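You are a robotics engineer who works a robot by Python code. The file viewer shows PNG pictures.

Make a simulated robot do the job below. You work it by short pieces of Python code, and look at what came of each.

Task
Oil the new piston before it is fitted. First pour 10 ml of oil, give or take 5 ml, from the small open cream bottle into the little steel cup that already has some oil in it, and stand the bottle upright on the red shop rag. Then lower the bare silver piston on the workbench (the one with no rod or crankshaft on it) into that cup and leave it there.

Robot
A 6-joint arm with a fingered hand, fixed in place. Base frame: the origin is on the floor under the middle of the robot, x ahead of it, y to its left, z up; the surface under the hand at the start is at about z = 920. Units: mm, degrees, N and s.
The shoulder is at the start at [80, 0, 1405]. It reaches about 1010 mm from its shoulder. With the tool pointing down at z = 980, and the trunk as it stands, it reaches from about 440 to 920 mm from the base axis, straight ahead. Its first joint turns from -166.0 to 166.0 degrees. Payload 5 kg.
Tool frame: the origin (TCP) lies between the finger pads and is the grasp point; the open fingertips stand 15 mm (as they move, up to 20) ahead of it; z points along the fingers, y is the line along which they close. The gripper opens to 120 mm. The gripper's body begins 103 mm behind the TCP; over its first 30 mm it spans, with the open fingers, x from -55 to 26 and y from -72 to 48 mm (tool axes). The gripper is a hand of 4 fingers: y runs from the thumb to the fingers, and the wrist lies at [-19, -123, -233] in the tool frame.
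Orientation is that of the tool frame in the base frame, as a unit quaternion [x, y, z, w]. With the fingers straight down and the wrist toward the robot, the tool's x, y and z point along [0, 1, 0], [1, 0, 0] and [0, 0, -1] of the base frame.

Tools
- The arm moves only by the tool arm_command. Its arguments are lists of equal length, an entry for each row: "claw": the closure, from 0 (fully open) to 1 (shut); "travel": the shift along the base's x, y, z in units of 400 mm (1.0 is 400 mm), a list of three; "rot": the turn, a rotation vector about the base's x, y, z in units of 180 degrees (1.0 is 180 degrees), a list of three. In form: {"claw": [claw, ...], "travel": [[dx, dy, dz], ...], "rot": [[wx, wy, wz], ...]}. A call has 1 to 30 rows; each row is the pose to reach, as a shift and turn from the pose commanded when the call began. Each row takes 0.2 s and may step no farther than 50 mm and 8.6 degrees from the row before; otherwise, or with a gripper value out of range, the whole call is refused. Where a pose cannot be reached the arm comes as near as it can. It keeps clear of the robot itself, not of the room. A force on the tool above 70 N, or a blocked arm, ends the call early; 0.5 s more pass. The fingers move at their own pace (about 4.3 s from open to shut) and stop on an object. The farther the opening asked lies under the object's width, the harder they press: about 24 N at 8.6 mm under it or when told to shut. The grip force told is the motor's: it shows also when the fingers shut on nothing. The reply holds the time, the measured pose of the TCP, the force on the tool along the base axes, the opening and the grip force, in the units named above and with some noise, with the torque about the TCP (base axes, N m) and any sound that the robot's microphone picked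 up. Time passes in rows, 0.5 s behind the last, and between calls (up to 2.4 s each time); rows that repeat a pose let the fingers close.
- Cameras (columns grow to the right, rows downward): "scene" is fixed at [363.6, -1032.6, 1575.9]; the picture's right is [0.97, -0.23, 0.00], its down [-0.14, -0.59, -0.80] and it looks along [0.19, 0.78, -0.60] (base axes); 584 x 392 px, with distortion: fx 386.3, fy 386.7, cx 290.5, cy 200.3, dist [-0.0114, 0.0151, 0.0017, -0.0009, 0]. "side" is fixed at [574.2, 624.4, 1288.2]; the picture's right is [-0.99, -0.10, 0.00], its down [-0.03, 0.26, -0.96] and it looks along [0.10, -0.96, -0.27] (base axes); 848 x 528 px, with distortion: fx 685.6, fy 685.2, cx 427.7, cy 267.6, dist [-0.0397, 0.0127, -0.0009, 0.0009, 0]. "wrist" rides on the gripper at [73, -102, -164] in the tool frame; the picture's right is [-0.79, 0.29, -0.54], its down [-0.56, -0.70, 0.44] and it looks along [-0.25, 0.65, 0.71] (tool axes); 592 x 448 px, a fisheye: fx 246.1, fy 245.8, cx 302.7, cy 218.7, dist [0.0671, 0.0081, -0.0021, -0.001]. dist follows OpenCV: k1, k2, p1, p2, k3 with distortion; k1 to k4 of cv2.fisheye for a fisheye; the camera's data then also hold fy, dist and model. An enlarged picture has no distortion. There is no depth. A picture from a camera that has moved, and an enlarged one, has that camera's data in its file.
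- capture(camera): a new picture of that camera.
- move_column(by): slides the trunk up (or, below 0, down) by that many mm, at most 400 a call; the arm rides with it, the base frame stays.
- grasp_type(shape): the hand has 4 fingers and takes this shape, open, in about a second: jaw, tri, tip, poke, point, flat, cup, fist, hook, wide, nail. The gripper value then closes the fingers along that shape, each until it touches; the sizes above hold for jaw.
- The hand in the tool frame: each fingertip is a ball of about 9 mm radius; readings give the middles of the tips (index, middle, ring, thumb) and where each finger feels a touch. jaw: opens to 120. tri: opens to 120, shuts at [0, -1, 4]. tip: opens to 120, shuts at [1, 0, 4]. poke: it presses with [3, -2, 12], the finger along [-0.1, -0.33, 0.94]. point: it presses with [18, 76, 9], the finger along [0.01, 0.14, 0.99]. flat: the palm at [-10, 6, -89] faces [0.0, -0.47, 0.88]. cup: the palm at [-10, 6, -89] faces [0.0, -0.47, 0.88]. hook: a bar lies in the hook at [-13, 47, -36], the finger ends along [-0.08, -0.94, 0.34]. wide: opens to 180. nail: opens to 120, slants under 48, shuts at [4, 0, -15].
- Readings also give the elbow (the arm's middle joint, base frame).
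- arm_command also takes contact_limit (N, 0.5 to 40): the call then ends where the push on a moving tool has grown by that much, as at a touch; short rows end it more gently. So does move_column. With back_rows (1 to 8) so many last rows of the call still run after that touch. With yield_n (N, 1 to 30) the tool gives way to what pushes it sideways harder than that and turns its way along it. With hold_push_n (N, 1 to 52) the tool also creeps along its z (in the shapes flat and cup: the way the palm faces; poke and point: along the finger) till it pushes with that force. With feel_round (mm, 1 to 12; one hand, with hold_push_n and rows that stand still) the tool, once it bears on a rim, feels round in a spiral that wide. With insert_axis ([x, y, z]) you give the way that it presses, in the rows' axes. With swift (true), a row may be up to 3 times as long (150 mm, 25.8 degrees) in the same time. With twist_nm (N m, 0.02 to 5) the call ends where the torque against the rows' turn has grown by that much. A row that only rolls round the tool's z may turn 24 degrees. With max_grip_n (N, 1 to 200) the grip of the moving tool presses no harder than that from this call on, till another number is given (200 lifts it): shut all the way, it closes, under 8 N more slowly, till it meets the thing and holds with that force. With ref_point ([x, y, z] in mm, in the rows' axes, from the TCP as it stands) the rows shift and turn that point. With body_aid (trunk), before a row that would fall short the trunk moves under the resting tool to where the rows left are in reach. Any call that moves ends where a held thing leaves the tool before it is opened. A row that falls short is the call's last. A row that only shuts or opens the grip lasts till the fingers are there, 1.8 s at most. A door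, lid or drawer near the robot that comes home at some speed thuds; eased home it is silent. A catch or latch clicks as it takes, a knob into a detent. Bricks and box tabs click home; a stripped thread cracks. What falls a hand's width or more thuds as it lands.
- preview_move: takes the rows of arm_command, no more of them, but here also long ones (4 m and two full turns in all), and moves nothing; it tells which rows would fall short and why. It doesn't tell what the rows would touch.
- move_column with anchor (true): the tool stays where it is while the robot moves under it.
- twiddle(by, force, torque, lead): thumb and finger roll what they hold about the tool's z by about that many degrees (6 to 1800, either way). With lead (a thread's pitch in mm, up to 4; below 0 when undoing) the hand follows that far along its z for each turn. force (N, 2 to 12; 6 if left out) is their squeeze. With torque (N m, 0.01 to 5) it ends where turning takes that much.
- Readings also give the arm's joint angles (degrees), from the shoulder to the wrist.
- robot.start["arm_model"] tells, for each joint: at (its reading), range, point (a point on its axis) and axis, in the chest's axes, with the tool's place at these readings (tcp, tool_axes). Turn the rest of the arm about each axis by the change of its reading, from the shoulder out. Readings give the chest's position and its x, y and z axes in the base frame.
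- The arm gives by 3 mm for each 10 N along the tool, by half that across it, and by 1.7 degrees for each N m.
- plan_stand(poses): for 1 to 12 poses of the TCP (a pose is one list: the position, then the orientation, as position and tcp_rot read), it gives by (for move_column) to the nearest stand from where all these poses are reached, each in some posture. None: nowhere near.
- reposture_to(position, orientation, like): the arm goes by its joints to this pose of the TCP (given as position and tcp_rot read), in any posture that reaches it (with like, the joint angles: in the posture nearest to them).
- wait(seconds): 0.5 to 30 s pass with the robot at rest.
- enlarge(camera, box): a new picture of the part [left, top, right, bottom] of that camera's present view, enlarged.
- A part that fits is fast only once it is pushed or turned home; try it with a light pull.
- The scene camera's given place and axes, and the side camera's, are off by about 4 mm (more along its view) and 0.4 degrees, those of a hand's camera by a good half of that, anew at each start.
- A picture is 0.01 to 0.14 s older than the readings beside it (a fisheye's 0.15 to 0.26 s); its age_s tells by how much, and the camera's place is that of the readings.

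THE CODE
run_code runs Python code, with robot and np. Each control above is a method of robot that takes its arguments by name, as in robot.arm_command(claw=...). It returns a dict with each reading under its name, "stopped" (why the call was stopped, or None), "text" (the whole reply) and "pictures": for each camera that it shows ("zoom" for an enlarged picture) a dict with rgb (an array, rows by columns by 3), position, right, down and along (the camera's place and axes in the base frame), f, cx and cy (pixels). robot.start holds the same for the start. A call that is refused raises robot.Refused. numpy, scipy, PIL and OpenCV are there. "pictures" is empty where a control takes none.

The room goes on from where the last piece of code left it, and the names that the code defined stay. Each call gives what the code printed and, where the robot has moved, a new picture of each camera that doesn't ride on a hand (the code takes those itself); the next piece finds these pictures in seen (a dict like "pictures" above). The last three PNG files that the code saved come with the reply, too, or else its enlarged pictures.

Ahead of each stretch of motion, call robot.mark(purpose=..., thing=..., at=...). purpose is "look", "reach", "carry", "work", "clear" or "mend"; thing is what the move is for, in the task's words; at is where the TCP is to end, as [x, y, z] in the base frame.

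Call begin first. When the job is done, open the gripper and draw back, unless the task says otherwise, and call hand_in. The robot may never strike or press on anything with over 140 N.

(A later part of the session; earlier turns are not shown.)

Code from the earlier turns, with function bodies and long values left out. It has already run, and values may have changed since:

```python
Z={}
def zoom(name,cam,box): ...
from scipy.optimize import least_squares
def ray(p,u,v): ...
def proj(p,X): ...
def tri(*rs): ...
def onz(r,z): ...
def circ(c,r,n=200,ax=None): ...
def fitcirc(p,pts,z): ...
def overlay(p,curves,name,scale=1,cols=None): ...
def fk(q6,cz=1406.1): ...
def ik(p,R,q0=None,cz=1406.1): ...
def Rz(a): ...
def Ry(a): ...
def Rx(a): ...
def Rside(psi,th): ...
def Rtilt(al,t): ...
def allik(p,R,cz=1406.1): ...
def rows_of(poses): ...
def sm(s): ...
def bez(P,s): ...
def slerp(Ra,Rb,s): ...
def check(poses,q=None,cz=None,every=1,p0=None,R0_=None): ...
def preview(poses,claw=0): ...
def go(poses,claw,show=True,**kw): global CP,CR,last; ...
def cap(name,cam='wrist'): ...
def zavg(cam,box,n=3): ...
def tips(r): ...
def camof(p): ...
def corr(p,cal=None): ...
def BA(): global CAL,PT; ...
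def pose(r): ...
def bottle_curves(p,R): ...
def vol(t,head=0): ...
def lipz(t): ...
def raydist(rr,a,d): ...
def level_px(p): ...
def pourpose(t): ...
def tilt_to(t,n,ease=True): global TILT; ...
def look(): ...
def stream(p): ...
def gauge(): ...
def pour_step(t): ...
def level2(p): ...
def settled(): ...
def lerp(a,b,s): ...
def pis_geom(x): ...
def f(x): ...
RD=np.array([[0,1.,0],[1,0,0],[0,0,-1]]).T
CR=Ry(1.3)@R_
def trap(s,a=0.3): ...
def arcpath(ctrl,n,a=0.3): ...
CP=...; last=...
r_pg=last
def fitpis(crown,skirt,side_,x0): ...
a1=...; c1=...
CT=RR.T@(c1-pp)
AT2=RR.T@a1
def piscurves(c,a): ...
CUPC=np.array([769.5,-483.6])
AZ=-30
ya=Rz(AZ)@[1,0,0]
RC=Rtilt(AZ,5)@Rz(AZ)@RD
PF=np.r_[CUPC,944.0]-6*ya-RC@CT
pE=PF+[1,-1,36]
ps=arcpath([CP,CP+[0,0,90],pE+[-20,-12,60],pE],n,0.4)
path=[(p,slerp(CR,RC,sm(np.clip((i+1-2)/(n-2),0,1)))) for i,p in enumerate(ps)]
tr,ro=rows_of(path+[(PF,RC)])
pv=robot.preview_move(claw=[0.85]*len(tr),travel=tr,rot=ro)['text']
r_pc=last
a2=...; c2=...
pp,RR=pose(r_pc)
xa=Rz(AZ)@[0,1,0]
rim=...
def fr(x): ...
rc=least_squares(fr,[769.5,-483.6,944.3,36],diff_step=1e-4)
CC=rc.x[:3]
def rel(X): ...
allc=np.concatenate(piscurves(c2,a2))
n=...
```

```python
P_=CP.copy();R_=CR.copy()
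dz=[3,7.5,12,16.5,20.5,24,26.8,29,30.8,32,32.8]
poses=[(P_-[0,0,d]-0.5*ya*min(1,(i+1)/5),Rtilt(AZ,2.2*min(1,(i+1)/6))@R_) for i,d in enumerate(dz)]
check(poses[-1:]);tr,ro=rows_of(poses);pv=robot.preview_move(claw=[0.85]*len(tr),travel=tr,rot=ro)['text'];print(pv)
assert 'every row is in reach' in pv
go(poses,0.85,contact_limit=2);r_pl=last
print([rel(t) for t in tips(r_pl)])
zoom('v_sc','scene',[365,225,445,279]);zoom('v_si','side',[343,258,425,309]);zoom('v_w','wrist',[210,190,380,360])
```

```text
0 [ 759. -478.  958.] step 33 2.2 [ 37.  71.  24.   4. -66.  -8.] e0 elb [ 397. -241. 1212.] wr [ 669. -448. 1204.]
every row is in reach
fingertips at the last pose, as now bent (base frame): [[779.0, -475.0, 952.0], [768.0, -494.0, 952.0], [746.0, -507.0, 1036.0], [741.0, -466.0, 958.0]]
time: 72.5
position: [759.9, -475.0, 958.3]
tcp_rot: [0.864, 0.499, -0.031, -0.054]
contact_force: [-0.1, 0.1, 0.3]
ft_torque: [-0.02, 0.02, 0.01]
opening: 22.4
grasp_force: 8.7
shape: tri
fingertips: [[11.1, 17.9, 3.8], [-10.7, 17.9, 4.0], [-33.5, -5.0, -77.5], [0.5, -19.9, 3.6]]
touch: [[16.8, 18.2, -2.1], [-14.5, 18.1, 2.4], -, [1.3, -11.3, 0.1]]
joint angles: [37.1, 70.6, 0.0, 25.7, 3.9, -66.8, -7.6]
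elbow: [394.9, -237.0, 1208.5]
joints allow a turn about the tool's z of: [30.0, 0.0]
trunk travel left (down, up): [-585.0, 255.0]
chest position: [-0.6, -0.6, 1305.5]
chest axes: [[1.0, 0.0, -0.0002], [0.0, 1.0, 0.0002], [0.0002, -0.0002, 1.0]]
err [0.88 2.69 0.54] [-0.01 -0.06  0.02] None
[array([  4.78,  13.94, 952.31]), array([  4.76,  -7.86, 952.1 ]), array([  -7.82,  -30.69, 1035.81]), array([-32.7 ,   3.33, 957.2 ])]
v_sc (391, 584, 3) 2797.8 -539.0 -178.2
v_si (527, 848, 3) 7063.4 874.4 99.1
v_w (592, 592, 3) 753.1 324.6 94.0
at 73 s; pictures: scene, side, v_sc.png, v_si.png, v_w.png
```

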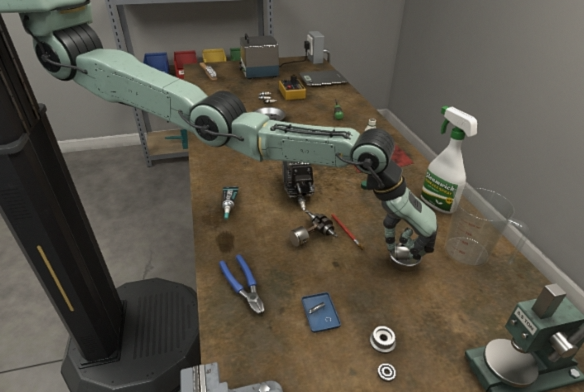

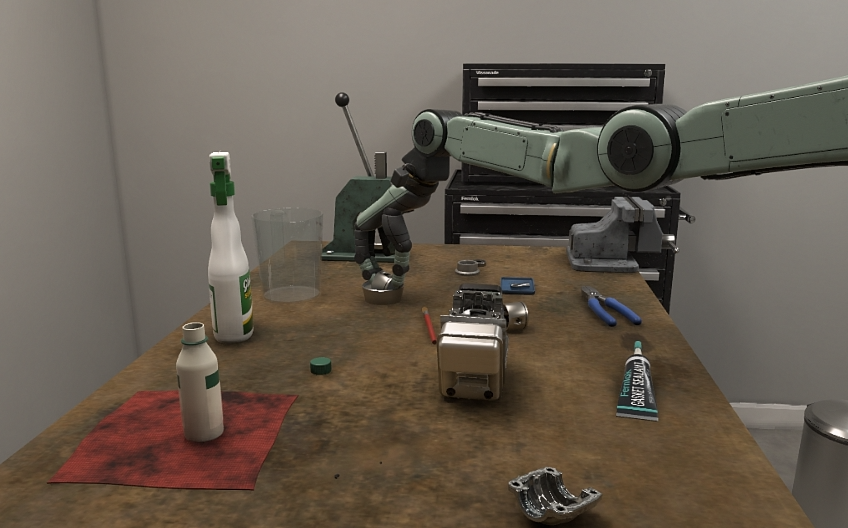

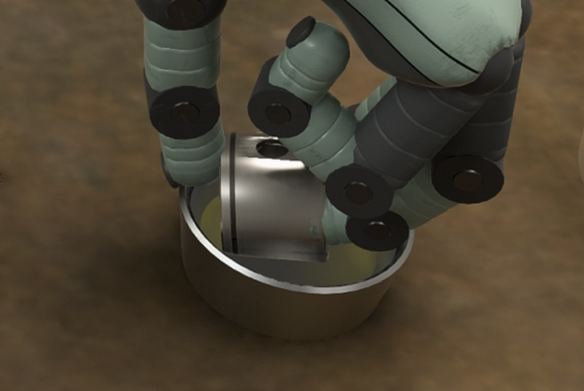

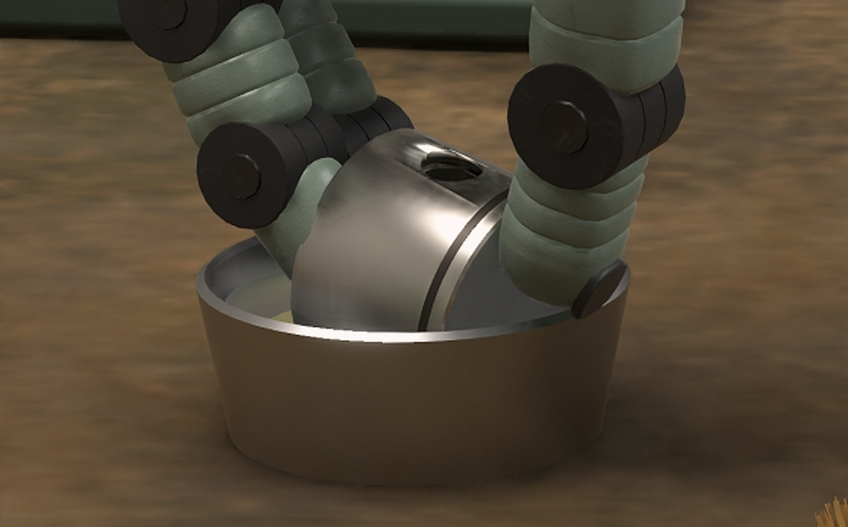

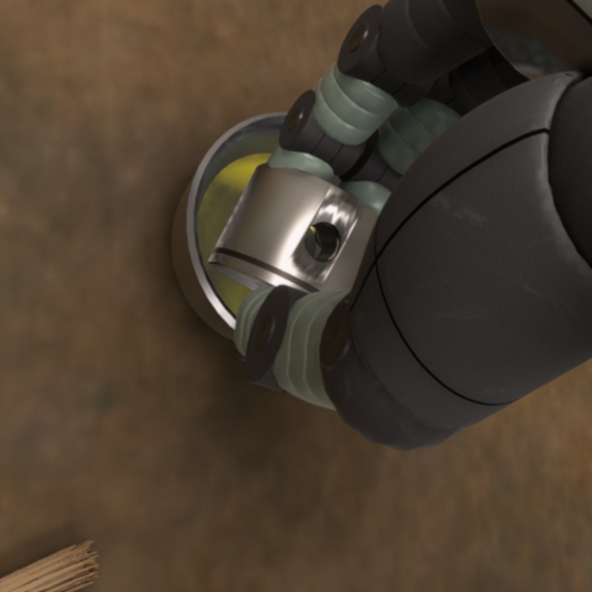

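```python
P_=CP.copy();R_=CR.copy()
dz=[-1.2,-1.5,-1.5,-1,0,1.5,3,5]
cl=[0.83,0.785,0.74,0.695,0.65,0.605,0.56,0.52]
robot.mark(purpose='clear',thing='bare silver piston in the cup',at=(P_+[0,0,5]).round(0).tolist())
go([(P_+[0,0,d],R_) for d in dz],cl)
print([rel(t) for t in tips(last)])
zoom('v_sc','scene',[365,225,445,279]);zoom('v_si','side',[343,258,425,309]);zoom('v_w','wrist',[210,190,380,360])
```

```text
time: 75.6
position: [757.9, -475.9, 965.2]
tcp_rot: [0.864, 0.499, -0.031, -0.054]
contact_force: [-0.7, 1.1, 2.3]
ft_torque: [-0.01, -0.02, 0.01]
opening: 61.7
grasp_force: 0.0
shape: tri
fingertips: [[11.5, 43.6, 5.5], [-10.6, 41.0, 3.9], [-33.5, -8.1, -66.6], [0.2, -38.1, 3.3]]
touch: [[16.5, 42.6, 1.7], [-11.2, 40.7, 8.1], -, -]
joint angles: [37.2, 70.5, 0.0, 26.8, 3.9, -67.8, -7.6]
elbow: [396.1, -240.2, 1205.6]
joints allow a turn about the tool's z of: [30.0, 0.0]
trunk travel left (down, up): [-585.0, 255.0]
chest position: [-1.1, -0.4, 1305.5]
chest axes: [[1.0, 0.0, 0.0003], [0.0, 1.0, -0.0001], [-0.0003, 0.0001, 1.0]]
err [-1.12  1.79  2.44] [-0.01 -0.06  0.02] None
[array([ 28.79,  12.57, 954.33]), array([ 26.42,  -9.53, 956.23]), array([ -13.53,  -32.47, 1032.28]), array([-52.  ,   1.24, 966.66])]
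v_sc (391, 584, 3) 2797.8 -539.0 -178.2
v_si (527, 848, 3) 7063.4 874.4 99.1
v_w (592, 592, 3) 753.1 324.6 94.0
at 76 s; pictures: scene, side, v_sc.png, v_si.png, v_w.png
```

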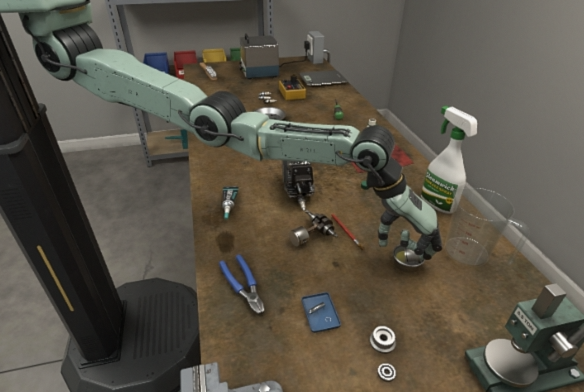

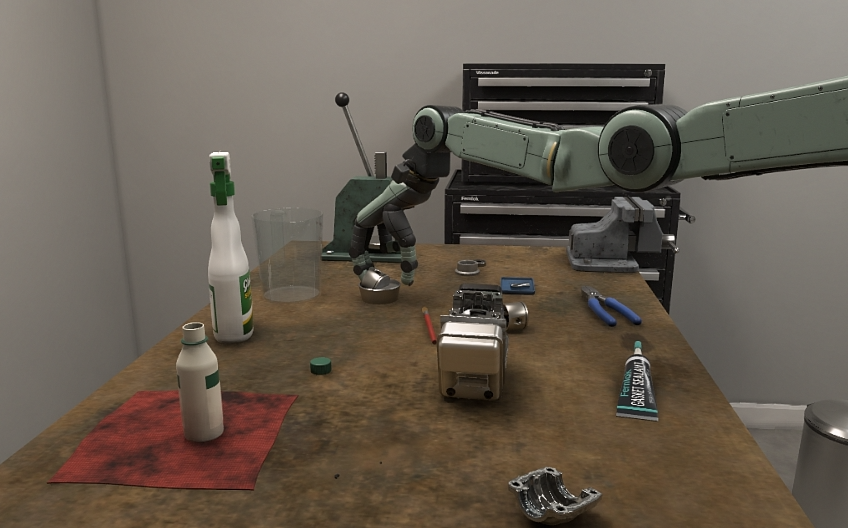

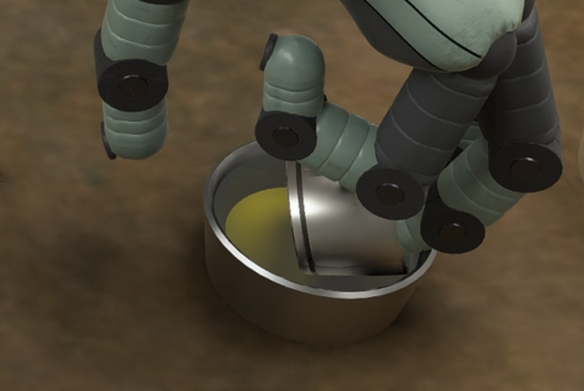

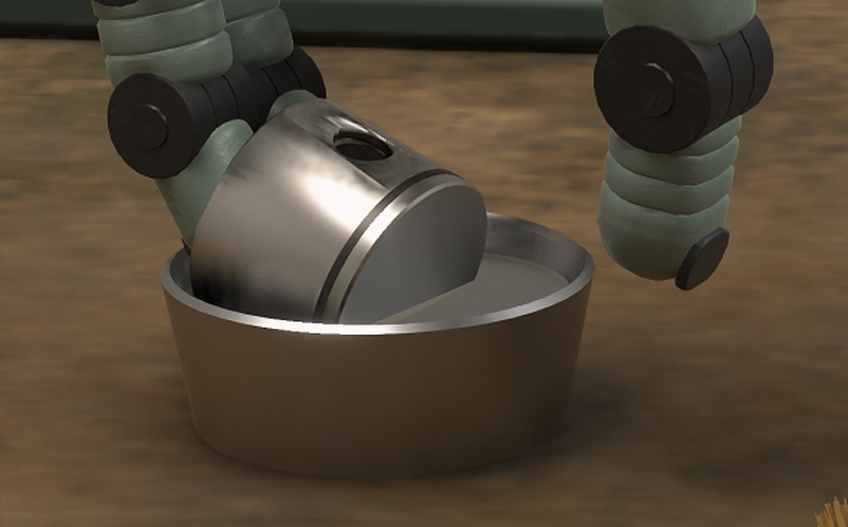

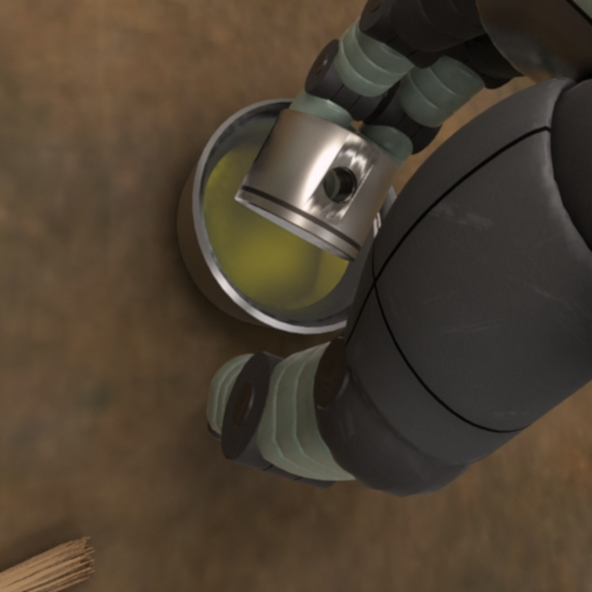

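```python
w=robot.wait(seconds=1);print(w['text']);r_st=w
zoom('v_sc','scene',[365,225,445,279]);zoom('v_si','side',[343,258,425,309]);zoom('v_w','wrist',[235,185,355,305])
```

```text
time: 76.6
position: [759.0, -475.1, 966.5]
tcp_rot: [0.864, 0.499, -0.03, -0.054]
contact_force: [1.1, 0.2, 2.6]
mean force: [0.57, 0.18, 2.42]
ft_torque: [-0.07, -0.12, 0.02]
opening: 58.8
grasp_force: 0.0
shape: tri
fingertips: [[11.5, 38.2, 5.3], [-11.5, 38.4, 5.0], [-33.5, -8.1, -66.6], [0.2, -38.1, 3.3]]
touch: [[16.4, 36.5, 2.0], [-10.9, 38.8, 8.6], -, -]
joint angles: [37.2, 70.5, 0.0, 26.9, 3.9, -67.7, -7.6]
elbow: [396.1, -240.2, 1205.6]
trunk travel left (down, up): [-585.0, 255.0]
chest position: [-0.9, -0.4, 1305.5]
chest axes: [[1.0, 0.0, 0.0001], [0.0, 1.0, 0.0], [-0.0001, 0.0, 1.0]]
v_sc (391, 584, 3) 2797.8 -539.0 -178.2
v_si (527, 848, 3) 7063.4 874.4 99.1
v_w (592, 592, 3) 1153.5 334.9 163.2
at 77 s; pictures: scene, side, v_sc.png, v_si.png, v_w.png
```

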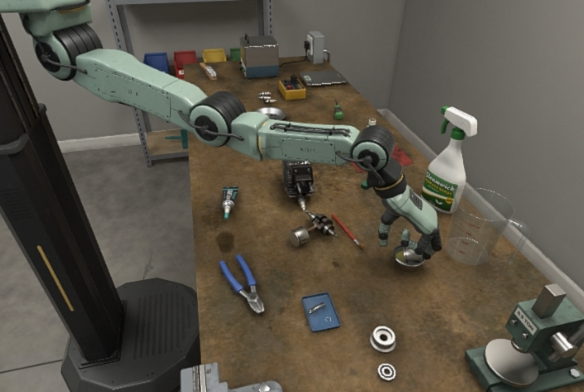

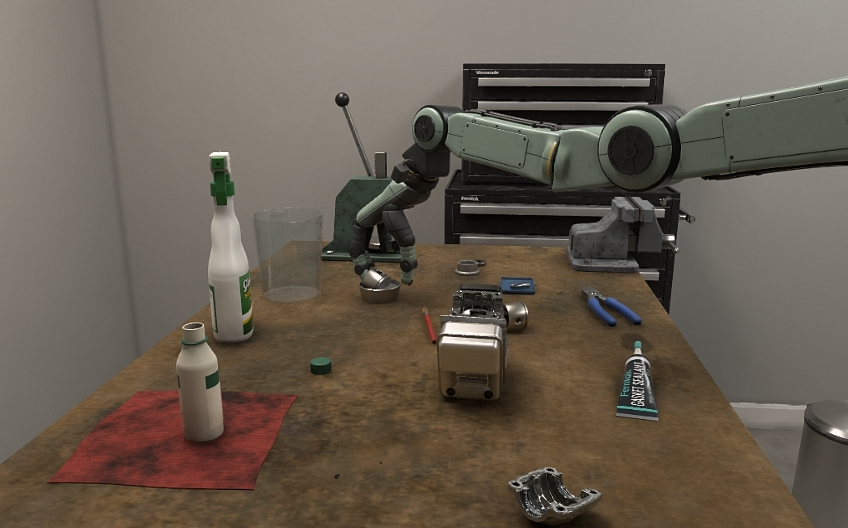

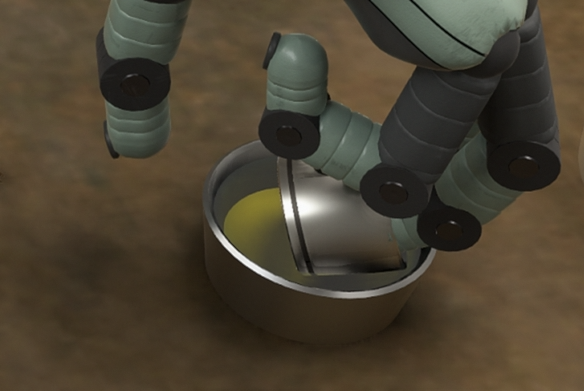

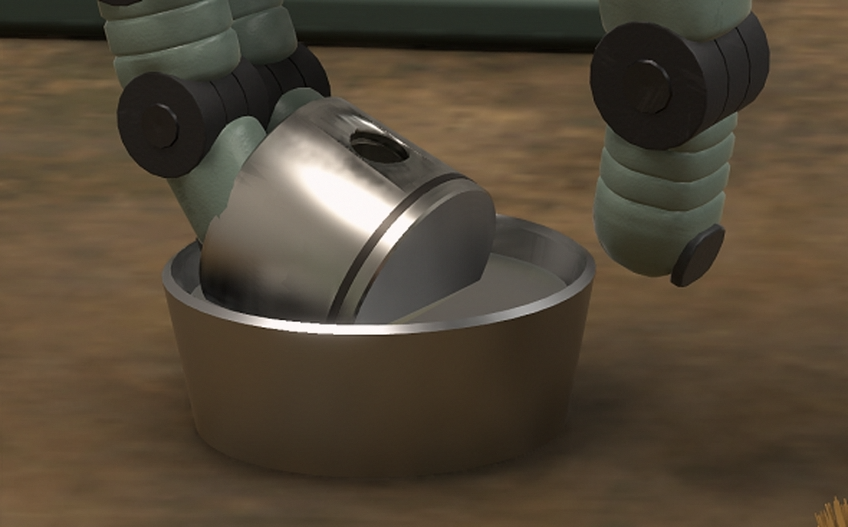

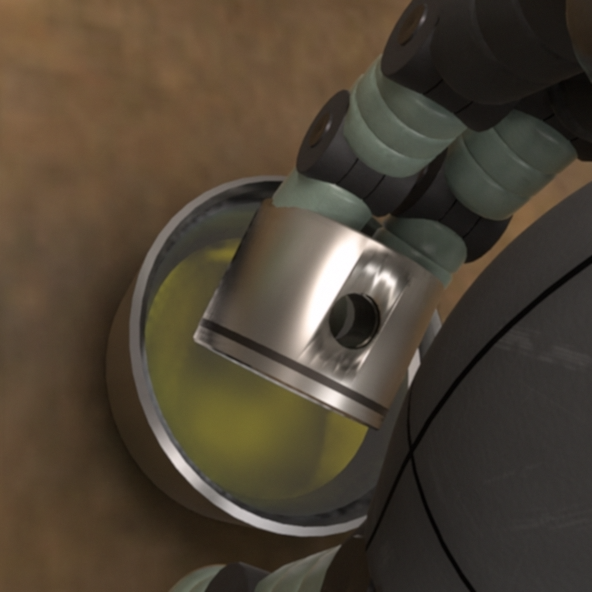

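```python
c3,a3=fitpis([('v_si',465,181),('v_si',496,215),('v_si',486,270),('v_si',358,318),('v_si',390,255),('v_si',435,204),('v_w',194,337),('v_w',270,373),('v_w',376,430),('v_w',260,380),('v_sc',278,175),('v_sc',297,270)],
 [('v_si',325,97),('v_si',200,275),('v_si',215,220),('v_si',275,128),('v_w',268,200),('v_w',360,232),('v_w',440,283),('v_sc',406,266)],
 [('v_si',400,135),('v_si',440,162),('v_w',232,268),('v_w',410,360)],[780,-490,947,-30,28])
rim=[('v_si',161,275),('v_si',596,266),('v_si',370,335),('v_si',230,320),('v_si',540,312),('v_si',530,222),('v_si',185,247),('v_sc',202,200),('v_sc',345,299),('v_sc',260,280),('v_sc',420,275),('v_sc',235,148),('v_w',129,330),('v_w',265,176),('v_w',180,210),('v_w',175,470),('v_w',320,536)]
rc=least_squares(fr,[775,-487,944.3,36],diff_step=1e-4);print(rc.x,rc.fun);CC=rc.x[:3]
print('tcp',rel(np.array(r_st['position'])),'centre',rel(c3),'tips',[rel(t) for t in tips(r_st)])
allc=np.concatenate([circ(c3-a3*15.4,20.3,300,a3),circ(c3+a3*15.4,20.3,300,a3)]);print('low',rel(allc[allc[:,2].argmin()]))
lowc=allc[allc[:,2]<944.3];gap=34.3-(944.3-lowc[:,2])*0.17-np.linalg.norm(lowc[:,:2]-CC[:2],axis=1);print('wall gap',gap.min(),rel(lowc[gap.argmin()]))
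sx=np.cross([0,0,1.],a3);sx/=np.linalg.norm(sx);up=np.cross(a3,sx)
pp,RR=pose(r_st)
print('tips in piston (axial, side, up)',[np.array([(t-c3)@a3,(t-c3)@sx,(t-c3)@up]) for t in list(tips(r_st))+[pp+RR@[16.4,36.5,2],pp+RR@[-10.9,38.8,8.6]]])
for n,o in (('v_sc','a'),('v_si','b'),('v_w','c')):
    p=corr(Z[n]);overlay(p,piscurves(c3,a3)+[circ(CC,rc.x[3],80)]+[circ(t,9,30,t-p['position']) for t in tips(r_st)],o+'.png')
```

```text
[ 781.34 -490.73  946.74  -23.66   20.63] [ 0.75  0.26  0.03  0.26  0.17  0.17  0.8   0.13  0.19  0.64  0.22  0.42  0.1   0.18  0.23  0.14  0.04  0.29  0.39  0.44  0.16 -0.28 -0.5  -0.15]
[ 775.5  -486.98  944.33   36.04] [0.4  0.22 0.08 0.13 0.07 0.21 0.   0.42 0.43 0.57 0.11 0.16 0.33 0.05 0.19 0.26 0.22]
tcp [-20.23   2.03 966.5 ] centre [  6.93  -0.33 946.74] tips [array([ 17.03,  13.56, 956.55]), array([ 17.27,  -9.44, 956.78]), array([ -20.04,  -31.6 , 1033.52]), array([-58.44,   2.23, 967.92])]
low [ -0.3   -0.95 922.32]
wall gap 2.806354647887705 [ 27.54 -13.7  939.97]
tips in piston (axial, side, up) [array([14.28, 12.69,  5.11]), array([ 12.21, -10.19,   6.13]), array([  2.26, -28.11,  91.88]), array([-53.08,   9.75,  42.62]), array([14.83, 17.7 ,  8.64]), array([10.95, -9.59,  2.73])]
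at 77 s; pictures: a.png, b.png, c.png
```

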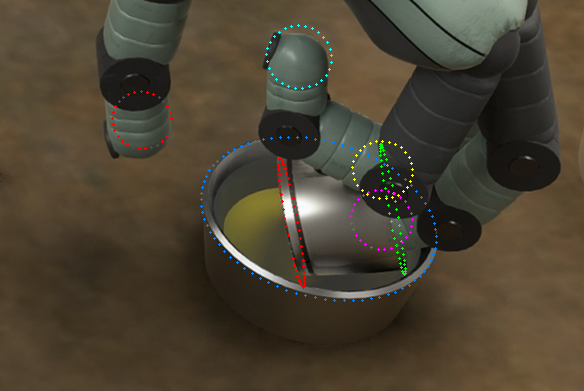

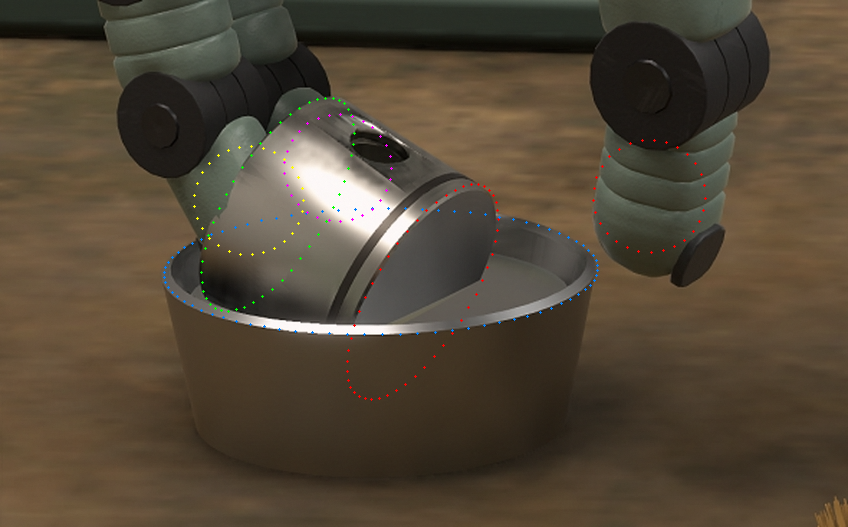

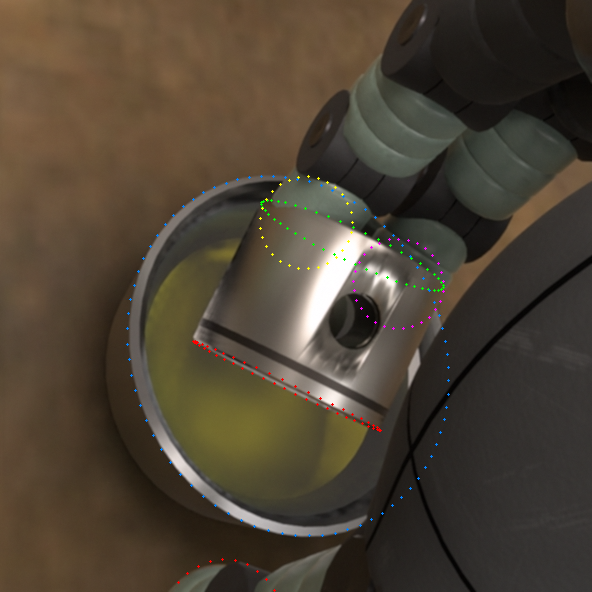

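```python
FT=np.array([0,38.3,5.1]);F0_=CP+CR@FT;R_=CR.copy();print(rel(F0_))
def fpose(dy,dz,dp,dx=0):
    R=Rtilt(AZ,dp)@R_;return F0_+dy*ya+dx*xa+np.array([0,0,dz])-R@FT,R
A_=[fpose(-1,2.2,0),fpose(-5,3,0),fpose(-10,3,0),fpose(-14,2.2,0),fpose(-15,0.5,0)]
B_=[fpose(-15+14.5*s,0.5-6.8*s,-12.5*s) for s in np.linspace(0,1,11)[1:]]
print([rel(p+R@[0,-38.1,3.3]) for p,R in (A_[-1],B_[-1])])
robot.mark(purpose='mend',thing='bare silver piston stuck on the fingertips in the cup',at=B_[-1][0].round(0).tolist())
go(A_+B_,0.52,contact_limit=7)
print([rel(t) for t in tips(last)])
zoom('v_sc','scene',[365,225,445,279]);zoom('v_si','side',[343,258,425,309]);zoom('v_w','wrist',[235,185,355,305])
```

```text
[ 18.45  -0.2  952.9 ]
[array([-72.12,  -0.2 , 964.76]), array([-58.29,  -0.2 , 941.33])]
time: 80.0
position: [757.2, -475.4, 951.1]
tcp_rot: [0.866, 0.498, 0.023, 0.043]
contact_force: [0.5, 0.1, -0.3]
ft_torque: [0.01, 0.03, 0.0]
opening: 58.2
grasp_force: 0.0
shape: tri
fingertips: [[11.5, 38.2, 5.3], [-12.1, 37.4, 4.5], [-33.5, -8.1, -66.6], [0.2, -38.1, 3.3]]
joint angles: [37.7, 53.9, 0.0, 55.1, 5.4, -66.7, -7.8]
elbow: [358.7, -214.9, 1096.7]
joints allow a turn about the tool's z of: [60.0, -30.0]
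trunk travel left (down, up): [-585.0, 255.0]
chest position: [-0.7, -0.6, 1305.5]
chest axes: [[1.0, 0.0, 0.0], [0.0, 1.0, 0.0001], [0.0, -0.0001, 1.0]]
err [-0.31  1.42  2.96] [-0.29 -0.16 -0.21] None
[array([ 16.94,  12.23, 949.51]), array([ 15.98, -11.36, 950.3 ]), array([ -36.3 ,  -32.38, 1016.7 ]), array([-59.23,   1.19, 944.11])]
v_sc (391, 584, 3) 2797.8 -539.0 -178.2
v_si (527, 848, 3) 7063.4 874.4 99.1
v_w (592, 592, 3) 1153.5 334.9 163.2
at 80 s; pictures: scene, side, v_sc.png, v_si.png, v_w.png
```

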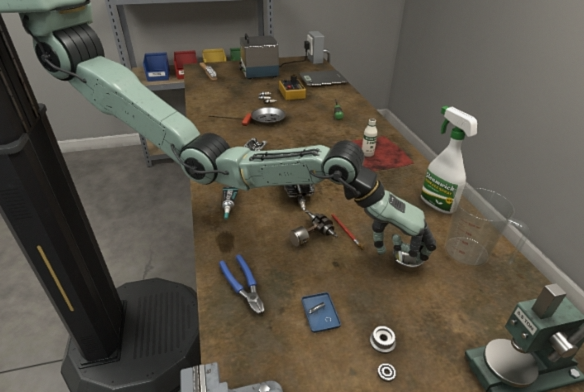

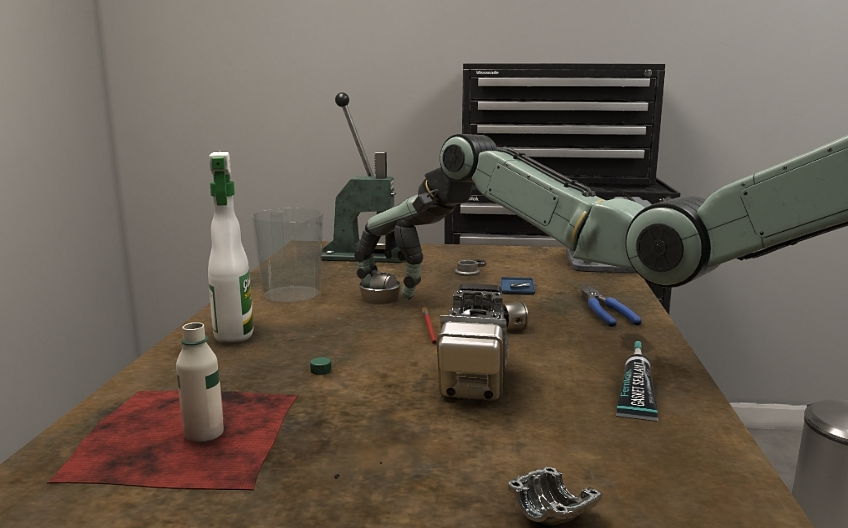

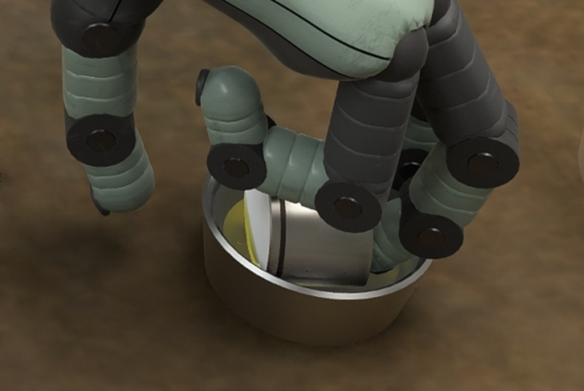

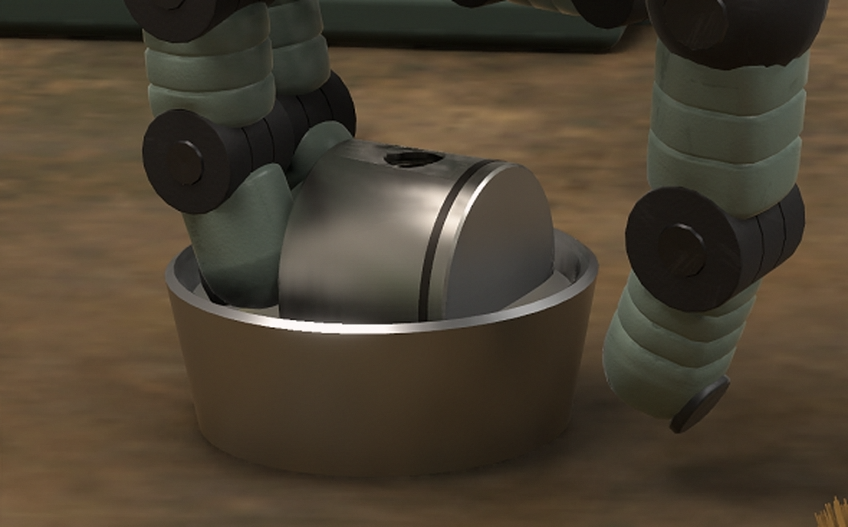

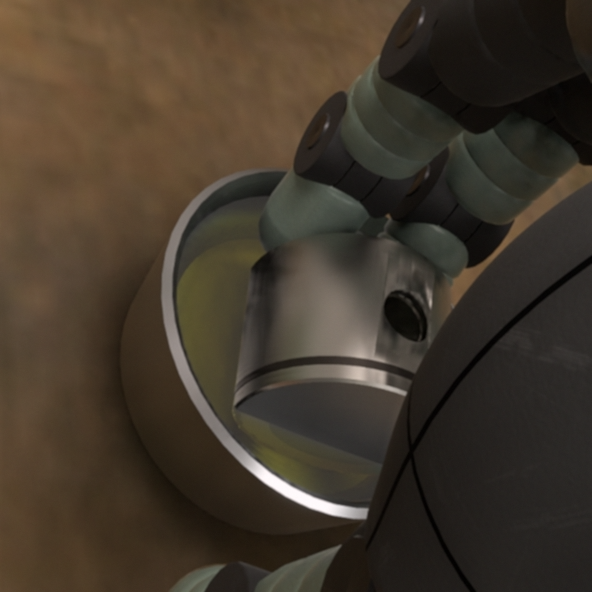

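```python
P_=CP.copy();R_=CR.copy()
st=[(1.5,1.5),(3.2,4.5),(5,9),(6.8,15),(8,23),(8.5,33),(8.5,42)]
poses=[(P_+a*ya+[0,0,b],R_) for a,b in st]
robot.mark(purpose='clear',thing='bare silver piston in the cup',at=poses[-1][0].round(0).tolist())
go(poses,0.52,contact_limit=2.5)
zoom('v_sc','scene',[365,225,445,279]);zoom('v_si','side',[343,258,425,309]);zoom('v_w','wrist',[205,195,355,345])
```

```text
time: 82.5
position: [763.3, -479.0, 990.6]
tcp_rot: [0.866, 0.498, 0.023, 0.043]
contact_force: [0.3, 0.3, -0.1]
ft_torque: [0.0, 0.01, 0.01]
opening: 58.1
grasp_force: 0.1
shape: tri
fingertips: [[11.5, 38.2, 5.3], [-12.1, 37.4, 4.5], [-33.5, -8.1, -66.6], [0.2, -38.1, 3.3]]
joint angles: [37.5, 57.2, 0.0, 55.0, 5.2, -70.1, -7.3]
elbow: [368.5, -219.1, 1116.9]
joints allow a turn about the tool's z of: [60.0, -30.0]
trunk travel left (down, up): [-585.0, 255.0]
chest position: [-0.7, -0.6, 1305.5]
chest axes: [[1.0, 0.0, -0.0001], [0.0, 1.0, 0.0001], [0.0001, -0.0001, 1.0]]
err [-1.57  2.07  0.46] [-0.29 -0.16 -0.21] None
v_sc (391, 584, 3) 2797.8 -539.0 -178.2
v_si (527, 848, 3) 7063.4 874.4 99.1
v_w (592, 592, 3) 870.7 389.8 87.7
at 82 s; pictures: scene, side, v_sc.png, v_si.png, v_w.png
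```

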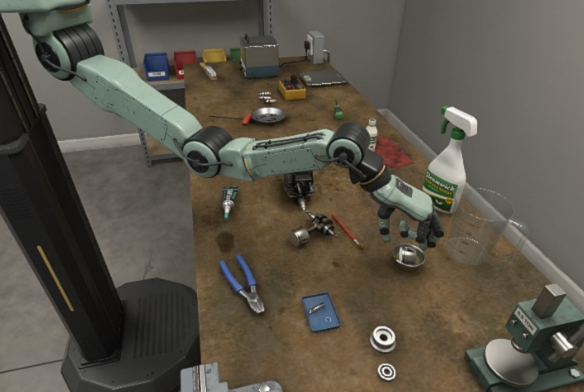

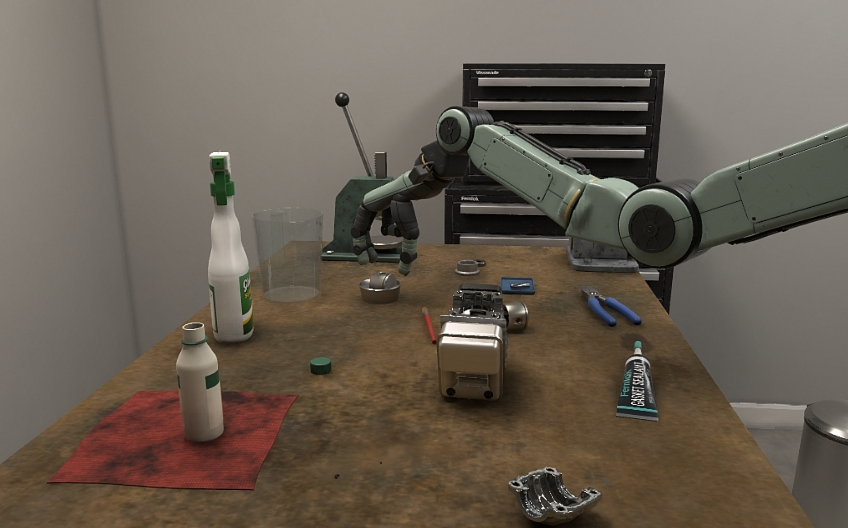

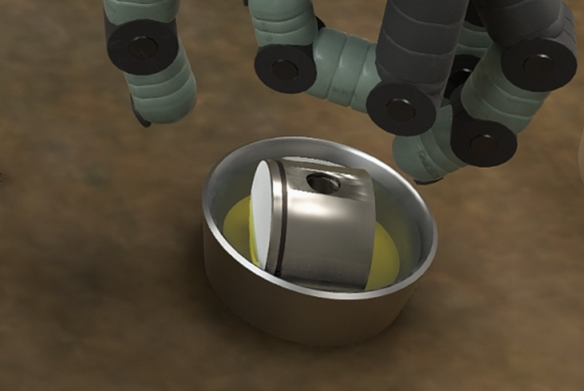

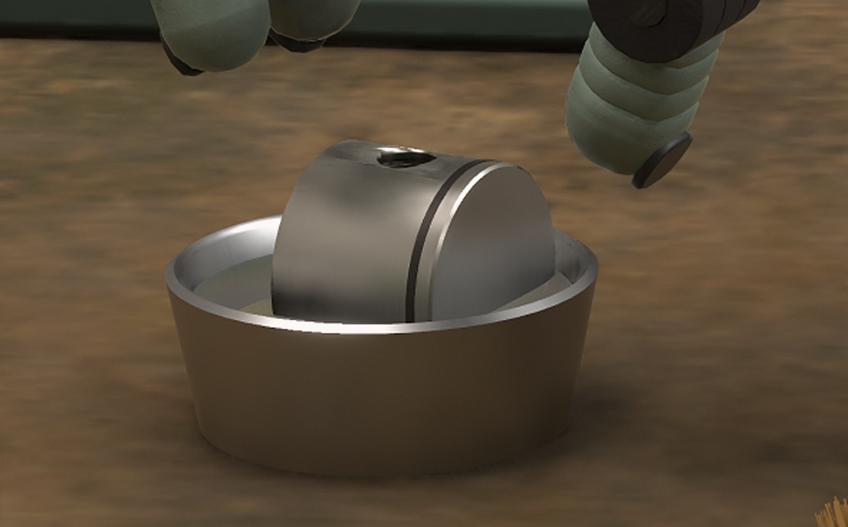

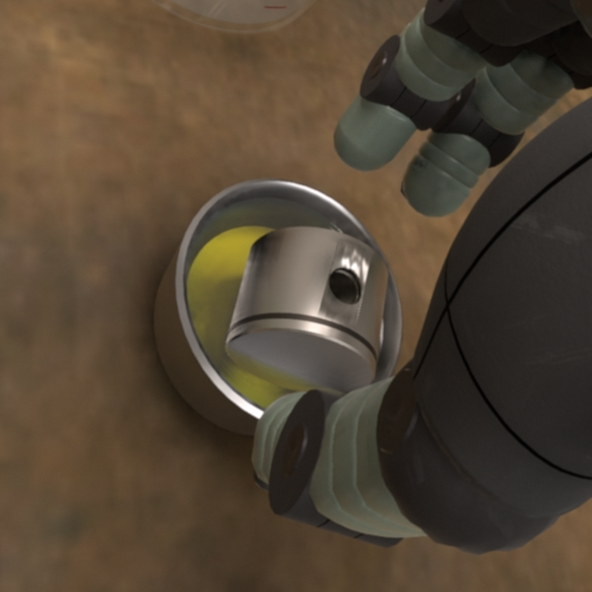

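```python
pE=CP-45*ya+[0,0,125];n=10
poses=[(p,CR) for p in arcpath([CP,CP+[0,0,70],pE],n,0.4)]
check(poses,every=5)
robot.mark(purpose='clear',thing='bare silver piston in the cup',at=pE.round(0).tolist())
go(poses,np.linspace(0.47,0,n))
zoom('e_sc','scene',[345,218,465,298]);zoom('e_si','side',[320,250,440,325]);zoom('e_rag','side',[30,300,350,500])
```

```text
0 [ 765. -481.  993.] step 3 0.0 [ 38.  58.  54.   6. -70.  -8.] e0 elb [ 370. -224. 1123.] wr [ 631. -426. 1214.]
5 [ 747. -471. 1077.] step 23 0.0 [ 38.  60.  64.   5. -82.  -7.] e0 elb [ 374. -230. 1139.] wr [ 613. -416. 1298.]
9 [ 726. -459. 1115.] step 3 0.0 [ 38.  60.  72.   6. -90.  -6.] e0 elb [ 373. -231. 1137.] wr [ 592. -404. 1336.]
time: 85.0
position: [725.2, -457.2, 1114.0]
tcp_rot: [0.866, 0.497, 0.023, 0.043]
contact_force: [-0.2, -0.2, 0.1]
ft_torque: [0.0, -0.01, -0.03]
opening: 110.4
grasp_force: 0.0
shape: tri
fingertips: [[12.0, 63.0, 4.9], [-10.7, 64.2, 5.0], [-33.5, -8.1, -66.6], [0.5, -65.6, 4.0]]
joint angles: [38.1, 59.8, 0.0, 72.5, 5.3, -90.1, -6.0]
elbow: [371.5, -232.0, 1134.0]
joints allow a turn about the tool's z of: [90.0, -60.0]
trunk travel left (down, up): [-585.0, 255.0]
chest position: [-0.6, -0.6, 1305.5]
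chest axes: [[1.0, 0.0, -0.0001], [0.0, 1.0, 0.0001], [0.0001, -0.0001, 1.0]]
err [-0.7   1.37 -1.14] [-0.29 -0.17 -0.3 ] None
e_sc (391, 584, 3) 1873.2 -264.6 -83.5
e_si (527, 848, 3) 4805.9 758.8 123.1
e_rag (527, 848, 3) 1766.6 1045.9 -83.8
at 85 s; pictures: scene, side, e_sc.png, e_si.png, e_rag.png
```

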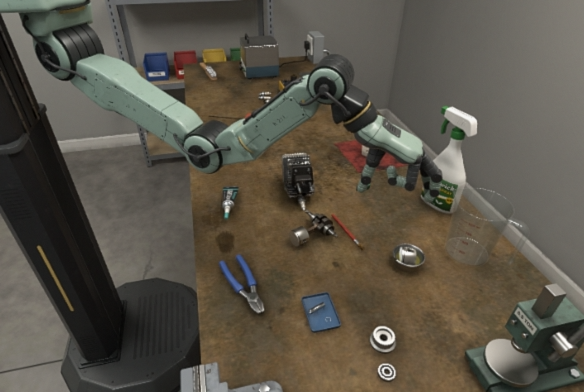

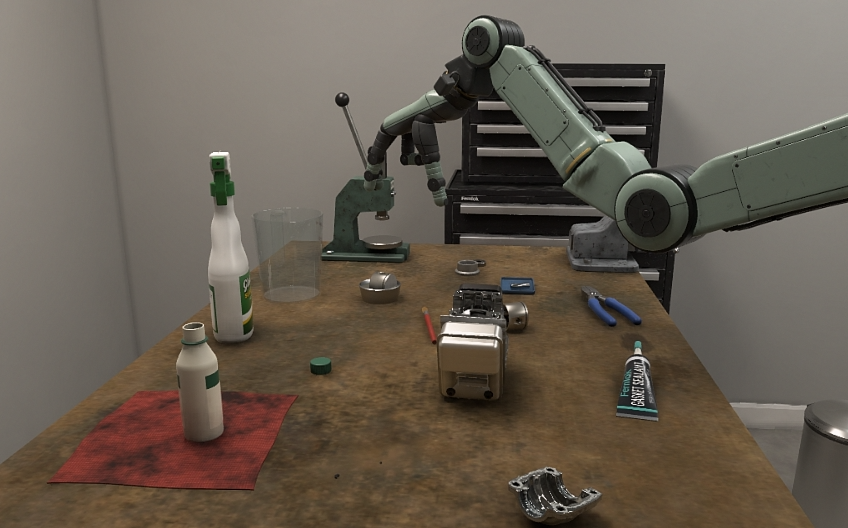

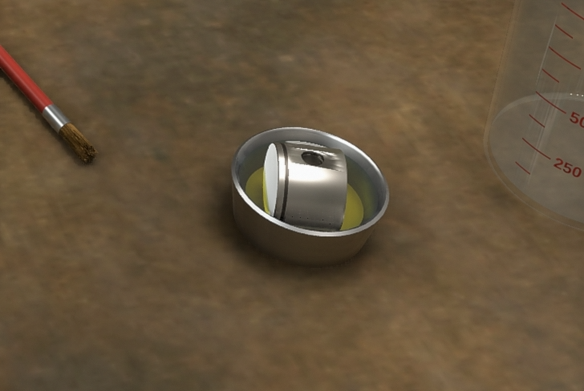

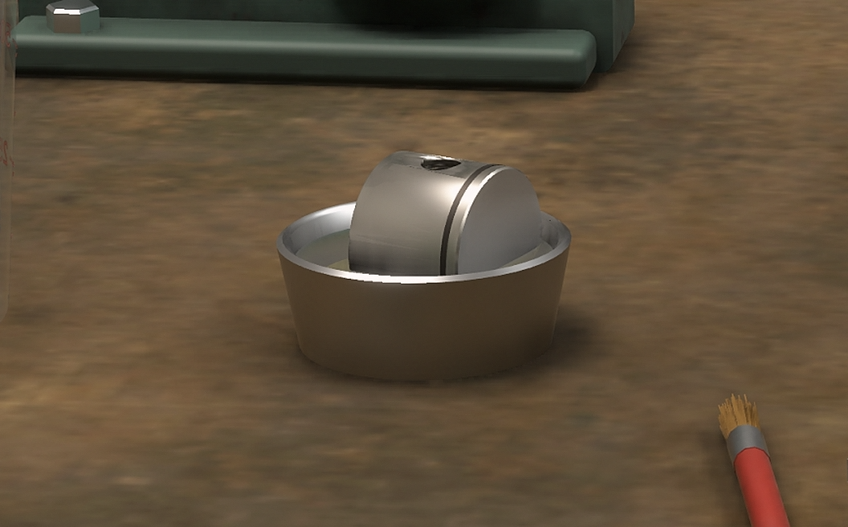

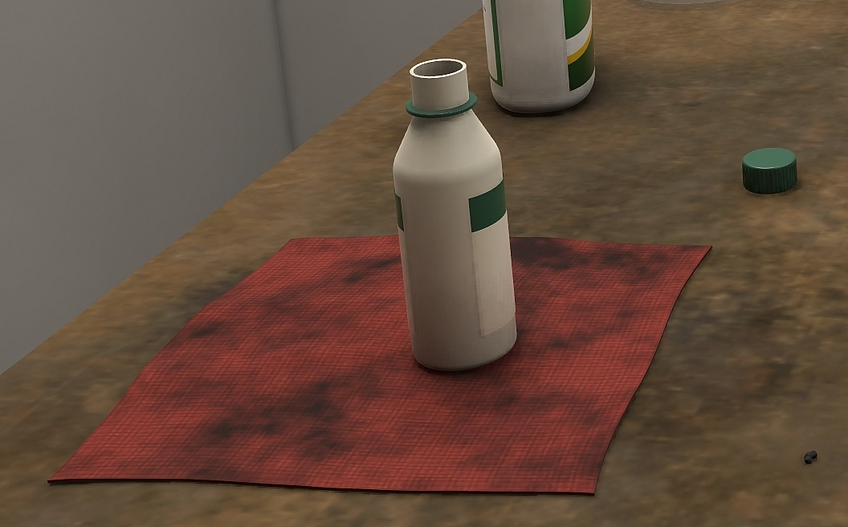

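Request:
hand_in()

```text
Handed in.
```

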